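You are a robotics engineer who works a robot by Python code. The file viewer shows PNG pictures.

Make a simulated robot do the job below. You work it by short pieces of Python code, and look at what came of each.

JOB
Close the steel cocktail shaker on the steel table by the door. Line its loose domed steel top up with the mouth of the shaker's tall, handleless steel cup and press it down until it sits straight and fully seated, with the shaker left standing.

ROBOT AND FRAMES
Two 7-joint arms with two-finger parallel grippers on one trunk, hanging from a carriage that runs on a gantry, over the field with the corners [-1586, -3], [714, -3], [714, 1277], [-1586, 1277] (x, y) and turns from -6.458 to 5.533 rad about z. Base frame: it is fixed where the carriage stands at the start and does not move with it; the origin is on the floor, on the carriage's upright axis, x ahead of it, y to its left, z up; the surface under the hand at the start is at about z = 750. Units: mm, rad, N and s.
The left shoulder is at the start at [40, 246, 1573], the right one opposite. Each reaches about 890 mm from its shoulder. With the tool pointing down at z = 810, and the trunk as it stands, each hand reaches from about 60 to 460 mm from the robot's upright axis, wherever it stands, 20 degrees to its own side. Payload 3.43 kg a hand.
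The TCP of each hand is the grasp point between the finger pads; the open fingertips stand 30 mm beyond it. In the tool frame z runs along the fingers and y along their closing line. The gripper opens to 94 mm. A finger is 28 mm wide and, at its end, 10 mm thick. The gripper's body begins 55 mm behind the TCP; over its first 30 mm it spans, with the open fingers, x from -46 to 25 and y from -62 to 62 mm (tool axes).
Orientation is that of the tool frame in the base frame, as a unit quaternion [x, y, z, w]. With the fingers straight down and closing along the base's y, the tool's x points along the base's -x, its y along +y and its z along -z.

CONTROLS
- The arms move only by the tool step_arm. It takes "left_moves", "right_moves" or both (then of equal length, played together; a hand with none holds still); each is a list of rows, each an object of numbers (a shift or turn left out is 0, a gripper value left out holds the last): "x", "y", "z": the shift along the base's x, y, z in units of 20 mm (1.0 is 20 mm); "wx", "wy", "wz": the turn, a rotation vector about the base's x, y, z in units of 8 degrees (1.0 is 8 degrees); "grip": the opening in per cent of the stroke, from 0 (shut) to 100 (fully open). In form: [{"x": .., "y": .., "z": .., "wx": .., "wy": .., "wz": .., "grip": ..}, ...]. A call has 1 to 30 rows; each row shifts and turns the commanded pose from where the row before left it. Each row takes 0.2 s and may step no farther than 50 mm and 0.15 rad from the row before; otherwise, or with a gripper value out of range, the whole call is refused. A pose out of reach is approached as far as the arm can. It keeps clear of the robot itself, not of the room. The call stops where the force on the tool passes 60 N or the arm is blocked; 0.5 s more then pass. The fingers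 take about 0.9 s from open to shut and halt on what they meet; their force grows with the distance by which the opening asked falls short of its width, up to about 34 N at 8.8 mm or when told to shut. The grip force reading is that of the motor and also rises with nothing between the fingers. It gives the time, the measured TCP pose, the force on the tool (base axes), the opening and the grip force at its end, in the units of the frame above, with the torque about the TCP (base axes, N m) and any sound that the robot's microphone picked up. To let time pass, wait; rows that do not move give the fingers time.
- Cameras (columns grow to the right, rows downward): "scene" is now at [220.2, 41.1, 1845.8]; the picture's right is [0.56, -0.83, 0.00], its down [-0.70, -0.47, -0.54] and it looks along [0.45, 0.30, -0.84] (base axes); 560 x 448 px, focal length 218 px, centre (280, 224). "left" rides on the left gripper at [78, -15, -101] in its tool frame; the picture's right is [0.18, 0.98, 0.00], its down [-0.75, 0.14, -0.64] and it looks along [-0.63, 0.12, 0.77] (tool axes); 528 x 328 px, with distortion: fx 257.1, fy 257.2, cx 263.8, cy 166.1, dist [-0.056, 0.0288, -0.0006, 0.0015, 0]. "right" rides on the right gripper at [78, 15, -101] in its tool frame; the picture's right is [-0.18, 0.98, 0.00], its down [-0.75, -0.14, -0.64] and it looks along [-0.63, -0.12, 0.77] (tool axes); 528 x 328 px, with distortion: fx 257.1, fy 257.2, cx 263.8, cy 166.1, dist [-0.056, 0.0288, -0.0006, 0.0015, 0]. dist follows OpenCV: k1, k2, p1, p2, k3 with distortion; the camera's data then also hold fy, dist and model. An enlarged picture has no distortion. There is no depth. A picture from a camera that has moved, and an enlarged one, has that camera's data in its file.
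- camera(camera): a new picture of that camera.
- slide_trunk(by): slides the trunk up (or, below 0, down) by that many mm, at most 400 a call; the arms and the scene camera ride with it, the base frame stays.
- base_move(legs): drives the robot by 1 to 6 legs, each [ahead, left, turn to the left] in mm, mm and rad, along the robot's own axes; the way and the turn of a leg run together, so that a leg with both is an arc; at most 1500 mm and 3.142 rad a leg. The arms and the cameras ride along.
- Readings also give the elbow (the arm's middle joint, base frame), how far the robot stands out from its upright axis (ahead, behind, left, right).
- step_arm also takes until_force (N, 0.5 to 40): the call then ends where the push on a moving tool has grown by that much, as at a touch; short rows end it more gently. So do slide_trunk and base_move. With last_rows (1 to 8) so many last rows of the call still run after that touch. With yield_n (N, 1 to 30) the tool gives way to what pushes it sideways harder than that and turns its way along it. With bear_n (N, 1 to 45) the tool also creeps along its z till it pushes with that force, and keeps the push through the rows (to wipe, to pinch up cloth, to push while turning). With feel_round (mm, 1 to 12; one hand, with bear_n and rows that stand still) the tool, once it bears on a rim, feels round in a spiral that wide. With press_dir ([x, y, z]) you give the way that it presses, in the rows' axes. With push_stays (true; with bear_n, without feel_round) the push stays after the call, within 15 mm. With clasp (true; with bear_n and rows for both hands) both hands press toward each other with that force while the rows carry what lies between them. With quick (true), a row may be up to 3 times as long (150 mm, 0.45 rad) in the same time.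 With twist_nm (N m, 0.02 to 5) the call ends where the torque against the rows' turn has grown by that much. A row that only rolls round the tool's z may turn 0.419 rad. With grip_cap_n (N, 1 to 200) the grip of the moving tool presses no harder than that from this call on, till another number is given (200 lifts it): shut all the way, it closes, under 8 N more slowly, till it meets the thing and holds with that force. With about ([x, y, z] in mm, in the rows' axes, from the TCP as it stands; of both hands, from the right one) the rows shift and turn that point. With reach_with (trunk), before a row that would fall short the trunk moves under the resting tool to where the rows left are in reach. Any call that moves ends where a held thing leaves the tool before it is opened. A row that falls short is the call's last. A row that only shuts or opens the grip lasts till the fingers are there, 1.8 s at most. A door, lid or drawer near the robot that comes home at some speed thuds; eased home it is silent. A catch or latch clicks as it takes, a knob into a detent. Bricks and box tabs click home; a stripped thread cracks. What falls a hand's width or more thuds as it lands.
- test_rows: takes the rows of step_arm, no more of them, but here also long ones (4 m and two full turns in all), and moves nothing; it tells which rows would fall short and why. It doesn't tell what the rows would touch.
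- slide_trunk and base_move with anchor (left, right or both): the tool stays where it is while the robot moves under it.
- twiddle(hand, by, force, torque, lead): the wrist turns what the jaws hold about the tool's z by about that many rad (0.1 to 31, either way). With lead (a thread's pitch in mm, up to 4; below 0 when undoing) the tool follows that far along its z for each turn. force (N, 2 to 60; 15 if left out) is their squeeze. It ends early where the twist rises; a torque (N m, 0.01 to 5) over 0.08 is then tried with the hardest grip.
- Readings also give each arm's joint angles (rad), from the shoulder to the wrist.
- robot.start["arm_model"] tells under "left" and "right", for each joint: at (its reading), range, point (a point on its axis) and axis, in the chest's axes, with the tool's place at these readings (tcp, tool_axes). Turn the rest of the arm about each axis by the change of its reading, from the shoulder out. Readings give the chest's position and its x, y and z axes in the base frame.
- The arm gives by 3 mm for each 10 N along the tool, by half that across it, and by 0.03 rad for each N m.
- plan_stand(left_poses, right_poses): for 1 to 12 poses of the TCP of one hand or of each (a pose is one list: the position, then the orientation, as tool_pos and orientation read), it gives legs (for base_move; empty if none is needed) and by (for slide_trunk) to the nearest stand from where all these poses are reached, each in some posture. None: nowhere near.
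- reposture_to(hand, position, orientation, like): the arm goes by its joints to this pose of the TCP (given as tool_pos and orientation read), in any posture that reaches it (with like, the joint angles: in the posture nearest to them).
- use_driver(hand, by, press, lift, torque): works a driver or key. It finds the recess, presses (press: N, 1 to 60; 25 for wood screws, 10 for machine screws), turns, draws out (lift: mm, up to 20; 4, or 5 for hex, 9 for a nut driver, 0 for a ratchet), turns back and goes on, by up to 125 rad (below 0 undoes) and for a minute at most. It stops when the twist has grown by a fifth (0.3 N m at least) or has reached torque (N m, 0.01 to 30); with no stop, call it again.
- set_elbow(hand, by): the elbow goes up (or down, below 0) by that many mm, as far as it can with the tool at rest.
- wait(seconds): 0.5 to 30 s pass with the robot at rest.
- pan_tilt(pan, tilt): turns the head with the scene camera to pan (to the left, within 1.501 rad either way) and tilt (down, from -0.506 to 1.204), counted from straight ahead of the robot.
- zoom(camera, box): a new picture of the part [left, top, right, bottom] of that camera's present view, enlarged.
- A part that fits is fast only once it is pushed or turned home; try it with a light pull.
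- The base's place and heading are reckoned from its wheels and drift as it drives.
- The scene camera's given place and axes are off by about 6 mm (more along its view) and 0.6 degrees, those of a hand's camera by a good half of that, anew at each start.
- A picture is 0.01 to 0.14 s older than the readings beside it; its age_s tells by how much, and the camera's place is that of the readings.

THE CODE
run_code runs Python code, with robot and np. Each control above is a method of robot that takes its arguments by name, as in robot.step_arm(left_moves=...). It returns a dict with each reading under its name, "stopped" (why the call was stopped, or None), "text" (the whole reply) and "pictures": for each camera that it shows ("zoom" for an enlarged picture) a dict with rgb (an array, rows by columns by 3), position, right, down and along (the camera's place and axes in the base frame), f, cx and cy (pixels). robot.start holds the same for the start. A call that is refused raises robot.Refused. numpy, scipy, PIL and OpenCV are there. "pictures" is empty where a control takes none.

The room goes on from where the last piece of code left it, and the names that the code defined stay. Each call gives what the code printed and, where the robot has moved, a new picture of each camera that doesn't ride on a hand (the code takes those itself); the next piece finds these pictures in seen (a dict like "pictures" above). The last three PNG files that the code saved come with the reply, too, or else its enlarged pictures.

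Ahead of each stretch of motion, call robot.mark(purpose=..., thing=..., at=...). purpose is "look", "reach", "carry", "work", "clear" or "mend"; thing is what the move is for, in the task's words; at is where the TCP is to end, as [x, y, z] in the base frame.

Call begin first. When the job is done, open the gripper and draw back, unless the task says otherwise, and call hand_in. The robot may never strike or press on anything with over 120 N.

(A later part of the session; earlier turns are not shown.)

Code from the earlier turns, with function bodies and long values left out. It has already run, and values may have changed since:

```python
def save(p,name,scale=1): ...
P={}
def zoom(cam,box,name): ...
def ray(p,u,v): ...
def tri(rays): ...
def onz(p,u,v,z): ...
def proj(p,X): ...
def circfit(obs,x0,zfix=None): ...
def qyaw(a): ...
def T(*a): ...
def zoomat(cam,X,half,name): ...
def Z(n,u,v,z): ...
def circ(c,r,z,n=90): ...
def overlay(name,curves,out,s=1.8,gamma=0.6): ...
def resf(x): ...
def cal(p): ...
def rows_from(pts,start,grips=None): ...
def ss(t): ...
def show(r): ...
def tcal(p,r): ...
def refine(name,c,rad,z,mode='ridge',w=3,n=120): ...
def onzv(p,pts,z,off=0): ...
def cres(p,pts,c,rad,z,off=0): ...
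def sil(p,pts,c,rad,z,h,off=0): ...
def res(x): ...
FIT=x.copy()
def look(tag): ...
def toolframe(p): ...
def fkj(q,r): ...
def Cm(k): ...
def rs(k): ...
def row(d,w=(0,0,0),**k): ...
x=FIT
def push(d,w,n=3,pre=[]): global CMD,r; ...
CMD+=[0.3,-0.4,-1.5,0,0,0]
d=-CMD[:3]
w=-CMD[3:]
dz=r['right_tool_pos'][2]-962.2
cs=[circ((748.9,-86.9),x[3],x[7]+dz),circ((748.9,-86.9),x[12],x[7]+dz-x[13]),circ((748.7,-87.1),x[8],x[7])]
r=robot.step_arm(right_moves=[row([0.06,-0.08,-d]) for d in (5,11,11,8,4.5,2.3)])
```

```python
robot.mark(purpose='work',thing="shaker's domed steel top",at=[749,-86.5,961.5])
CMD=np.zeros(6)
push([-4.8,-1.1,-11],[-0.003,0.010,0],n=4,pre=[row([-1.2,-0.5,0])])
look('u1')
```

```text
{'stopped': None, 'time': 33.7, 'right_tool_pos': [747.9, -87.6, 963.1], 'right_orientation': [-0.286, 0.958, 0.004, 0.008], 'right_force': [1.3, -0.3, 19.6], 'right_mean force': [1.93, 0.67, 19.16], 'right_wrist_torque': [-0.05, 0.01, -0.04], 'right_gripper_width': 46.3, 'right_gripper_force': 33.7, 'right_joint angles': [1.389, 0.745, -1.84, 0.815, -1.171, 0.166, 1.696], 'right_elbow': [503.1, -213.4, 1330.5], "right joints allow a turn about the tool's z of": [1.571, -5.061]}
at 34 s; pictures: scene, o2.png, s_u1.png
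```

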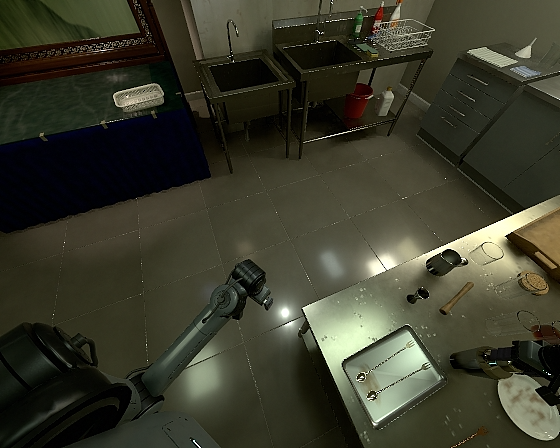

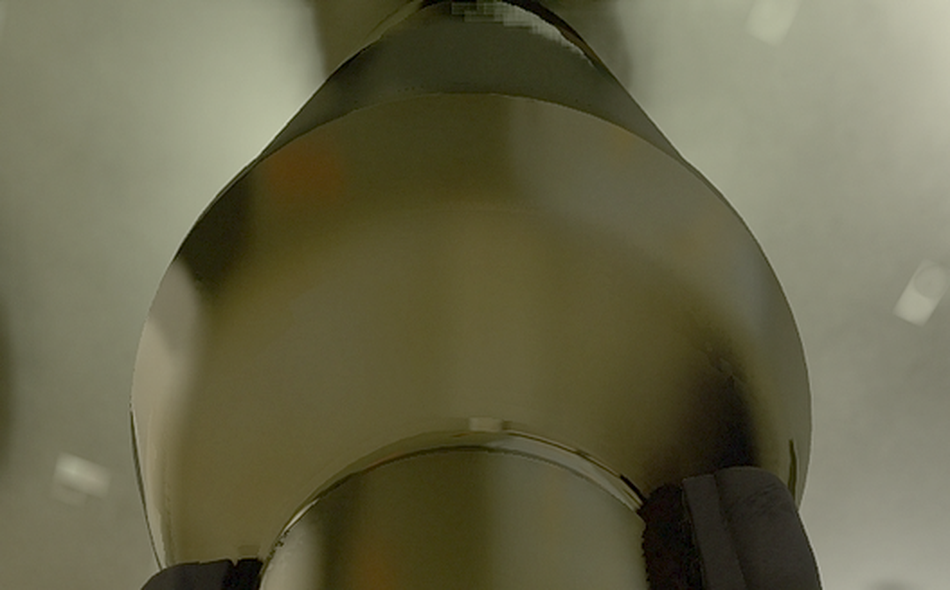

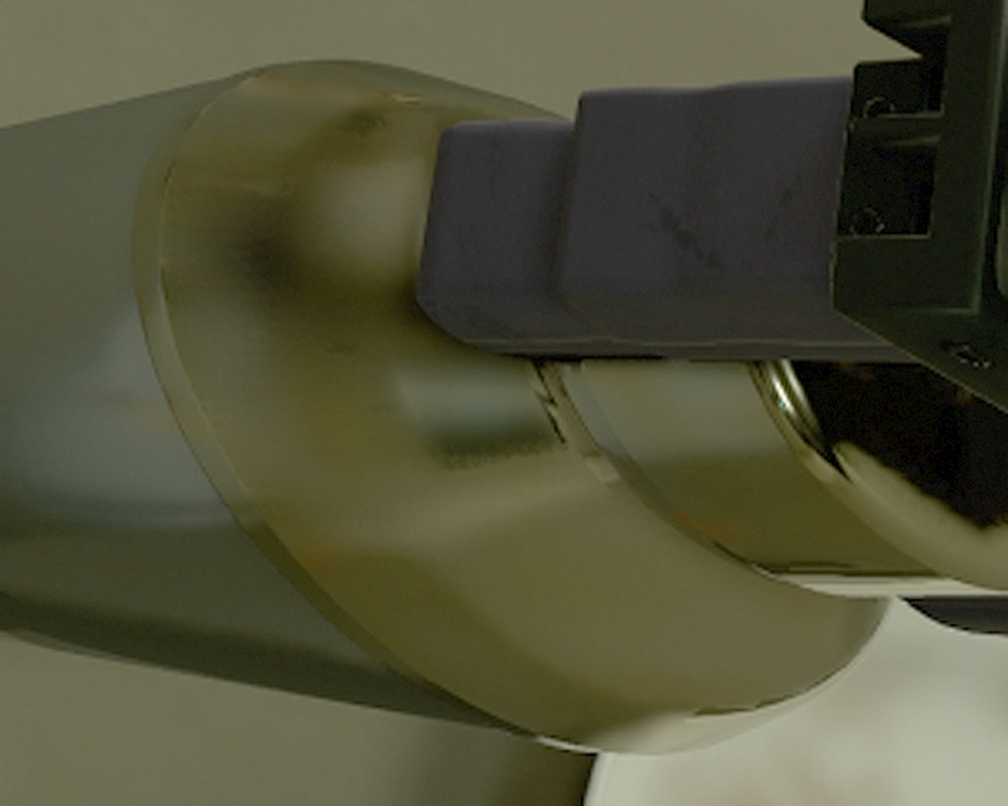

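```python
robot.mark(purpose='work',thing="shaker's domed steel top",at=[749,-86.5,963.5])
d=-CMD[:3]+[-0.3,0,-0.3];w=-CMD[3:]
r=robot.step_arm(right_moves=[row(d*k,w*k) for k in (.35,.35,.2,.1)]+[{}]*4)
print(r['right_tool_pos'],r['right_mean force'],r['right_wrist_torque'])
for i in range(2):
    if r['right_mean force'][2]<-1.55: break
    r=robot.step_arm(right_moves=[row([0,0,0.5+max(0,r['right_mean force'][2]+1)/2.2])]+[{}]*4)
    print(r['right_tool_pos'],r['right_mean force'],r['right_wrist_torque'])
look('u2')
```

```text
[748.0, -87.7, 963.1] [-0.09, 0.07, -0.38] [-0.06, 0.03, -0.02]
[749.1, -87.0, 962.9] [-0.05, 0.27, -1.04] [0.04, 0.01, -0.03]
[749.1, -86.9, 962.8] [0.07, 0.05, -0.88] [-0.03, 0.02, 0.01]
at 38 s; pictures: scene, o2.png, s_u2.png
```

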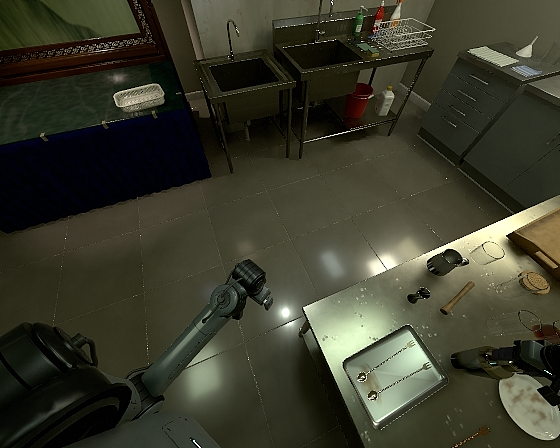

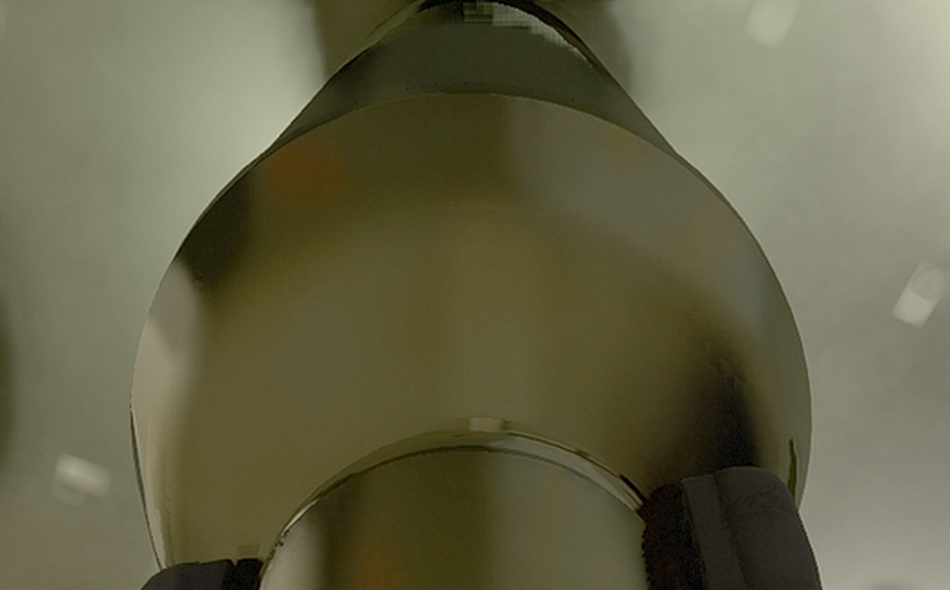

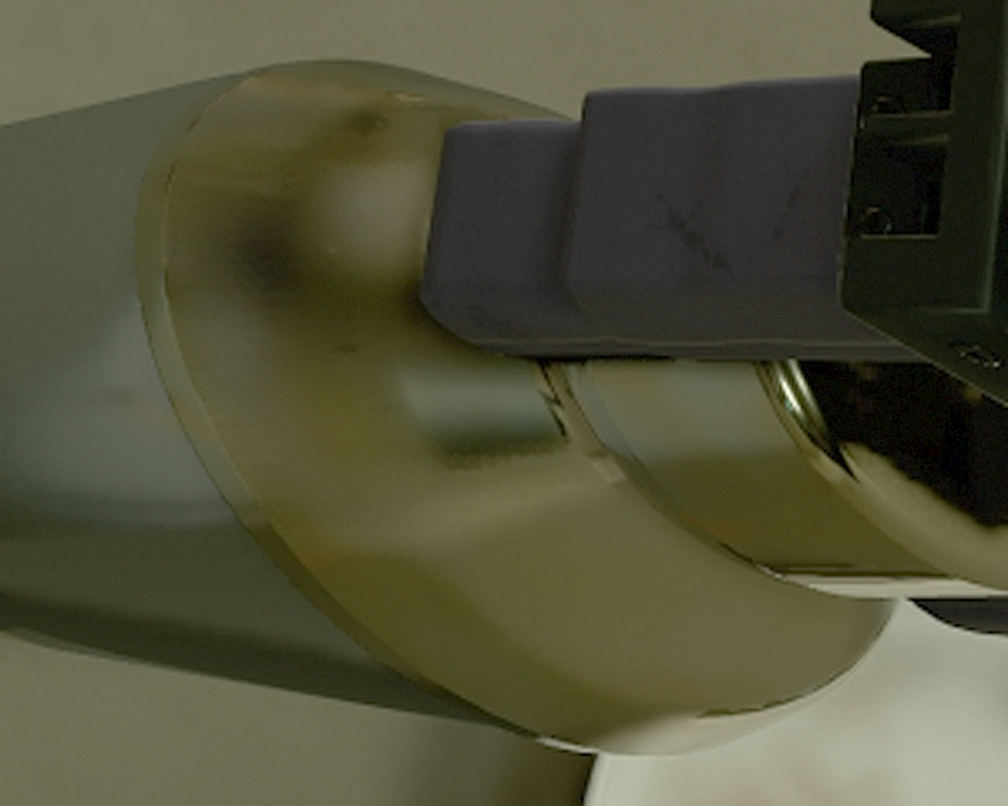

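```python
robot.mark(purpose='work',thing="shaker's domed steel top",at=[749,-86.5,961.5])
CMD=np.zeros(6)
push([-11.2,-2.3,-27.3],[-0.003,0.021,0],n=7,pre=[row([0.3,0.3,-1.5])])
look('v1')
```

```text
{'stopped': None, 'time': 39.9, 'right_tool_pos': [748.7, -87.5, 961.2], 'right_orientation': [-0.283, 0.959, 0.005, 0.009], 'right_force': [-2.2, -1.8, 56.3], 'right_mean force': [-0.44, -1.14, 54.9], 'right_wrist_torque': [-0.29, 0.02, -0.1], 'right_gripper_width': 46.3, 'right_gripper_force': 33.8, 'right_joint angles': [1.379, 0.752, -1.82, 0.826, -1.175, 0.154, 1.7], 'right_elbow': [503.7, -213.0, 1325.8], "right joints allow a turn about the tool's z of": [1.571, -5.061]}
at 40 s; pictures: scene, o2.png, s_v1.png
```

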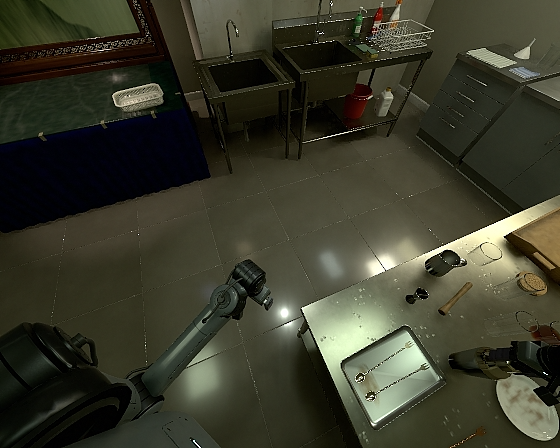

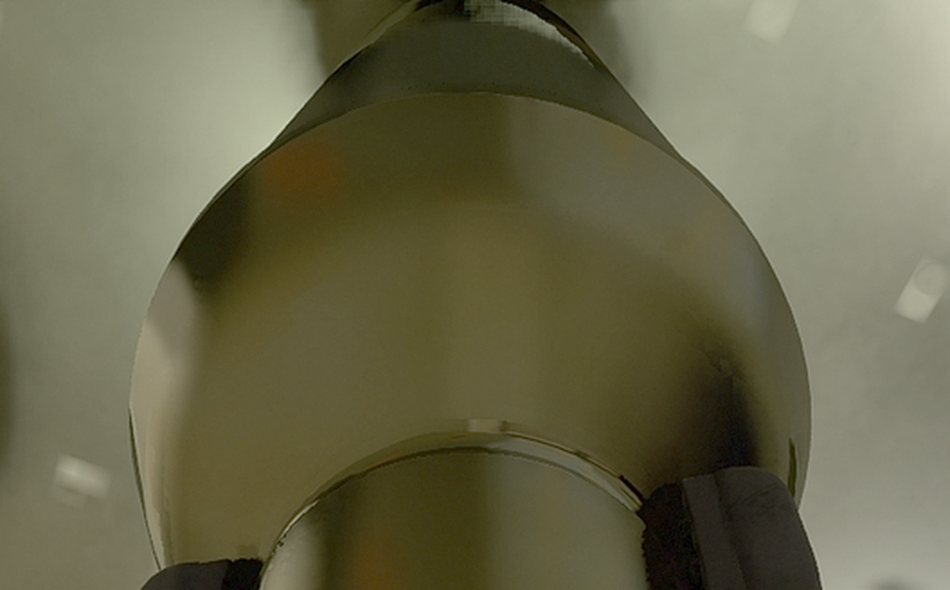

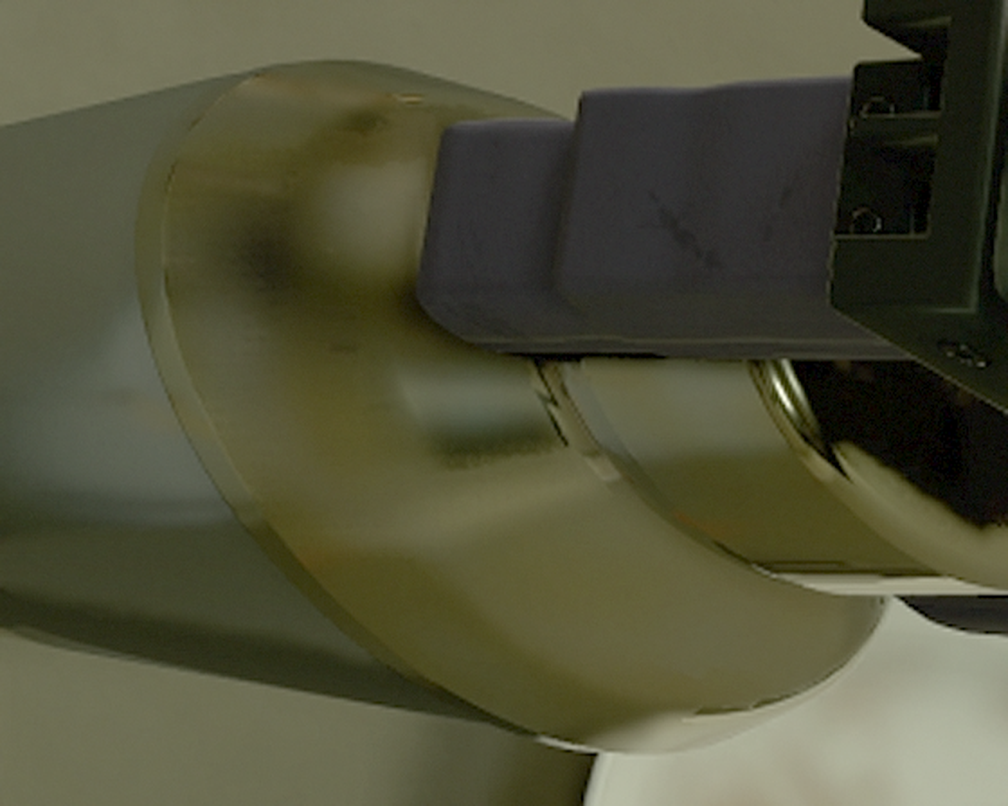

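```python
robot.mark(purpose='clear',thing="shaker's domed steel top",at=[715,-98,1075])
d=-CMD[:3]*0.95;w=-CMD[3:]*0.95
rows1=[row(d*k,w*k) for k in (.2,.27,.27,.18,.08)]+[dict(grip=100)]
rows2=[row([0,0,10]),row([0,0,22]),row([-3,-1,26]),row([-12,-4,26]),row([-13,-4,20]),row([-6,-2,8])]
print(robot.test_rows(right_moves=rows1+rows2)['text'])
r=robot.step_arm(right_moves=rows1);show(r)
if r['right_gripper_width']>70 and not r['stopped']:
    r=robot.step_arm(right_moves=rows2);show(r)
zoomat('scene',[749,-85,860],36,'s_end');overlay('s_end',[],'s_end.png')
zoomat('scene',[745,-84,910],22,'s_end2');overlay('s_end2',[c-FIT[9:12] for c in (circ((748.7,-87.1),FIT[3],FIT[7]),circ((748.7,-87.1),23,FIT[7]+72))],'s_end2.png')
P['r_end']=tcal(robot.zoom(camera='right',box=[130,0,400,168])['pictures']['zoom'],r);overlay('r_end',[],'r_end.png')
```

```text
every row is in reach
{'stopped': None, 'time': 42.0, 'right_tool_pos': [746.7, -87.6, 961.0], 'right_orientation': [-0.286, 0.958, 0.004, 0.01], 'right_force': [-0.4, 1.0, 0.6], 'right_wrist_torque': [-0.01, 0.01, -0.02], 'right_gripper_width': 93.8, 'right_gripper_force': 0.0, 'right_joint angles': [1.381, 0.744, -1.82, 0.801, -1.178, 0.155, 1.682], 'right_elbow': [501.7, -211.2, 1323.6], "right joints allow a turn about the tool's z of": [1.571, -5.061]}

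{'stopped': None, 'time': 43.7, 'right_tool_pos': [713.2, -97.7, 1072.0], 'right_orientation': [-0.286, 0.958, 0.004, 0.01], 'right_force': [-0.1, -0.2, 0.2], 'right_wrist_torque': [0.0, -0.03, 0.01], 'right_gripper_width': 93.8, 'right_gripper_force': 0.1, 'right_joint angles': [1.705, 0.953, -1.963, 1.253, -1.306, 0.157, 1.883], 'right_elbow': [497.2, -283.4, 1404.0], "right joints allow a turn about the tool's z of": [1.222, -5.061]}
at 44 s; pictures: scene, s_end.png, s_end2.png, r_end.png
```

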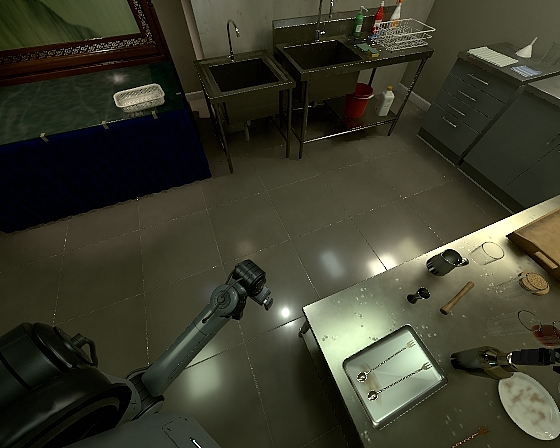

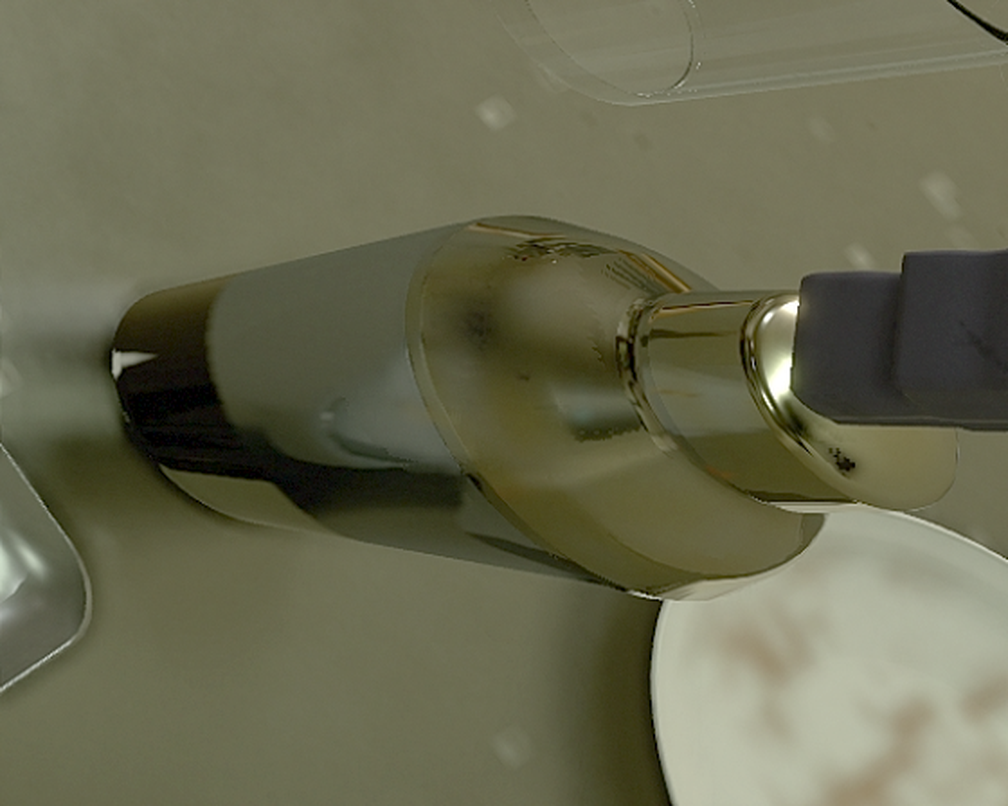

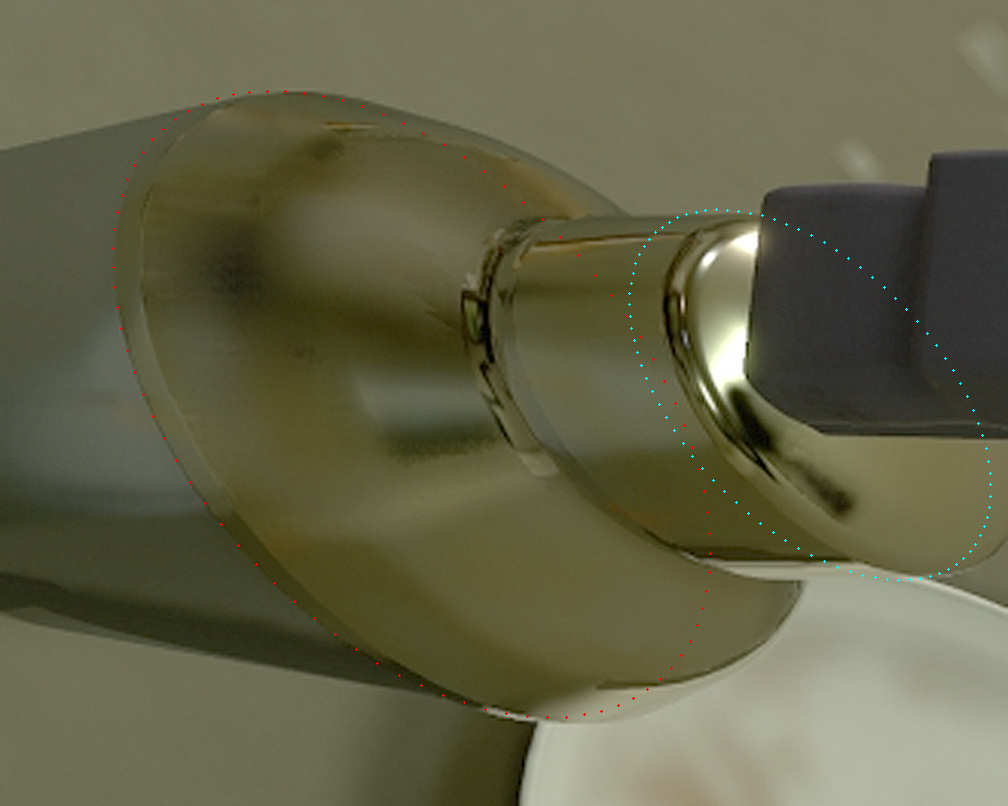

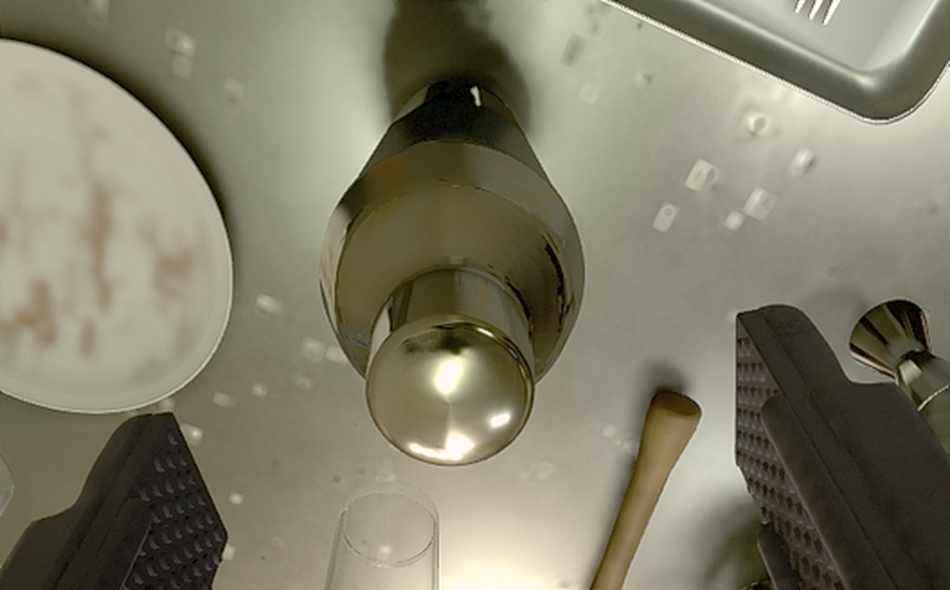

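Request:
hand_in()

```text
Handed in.
```

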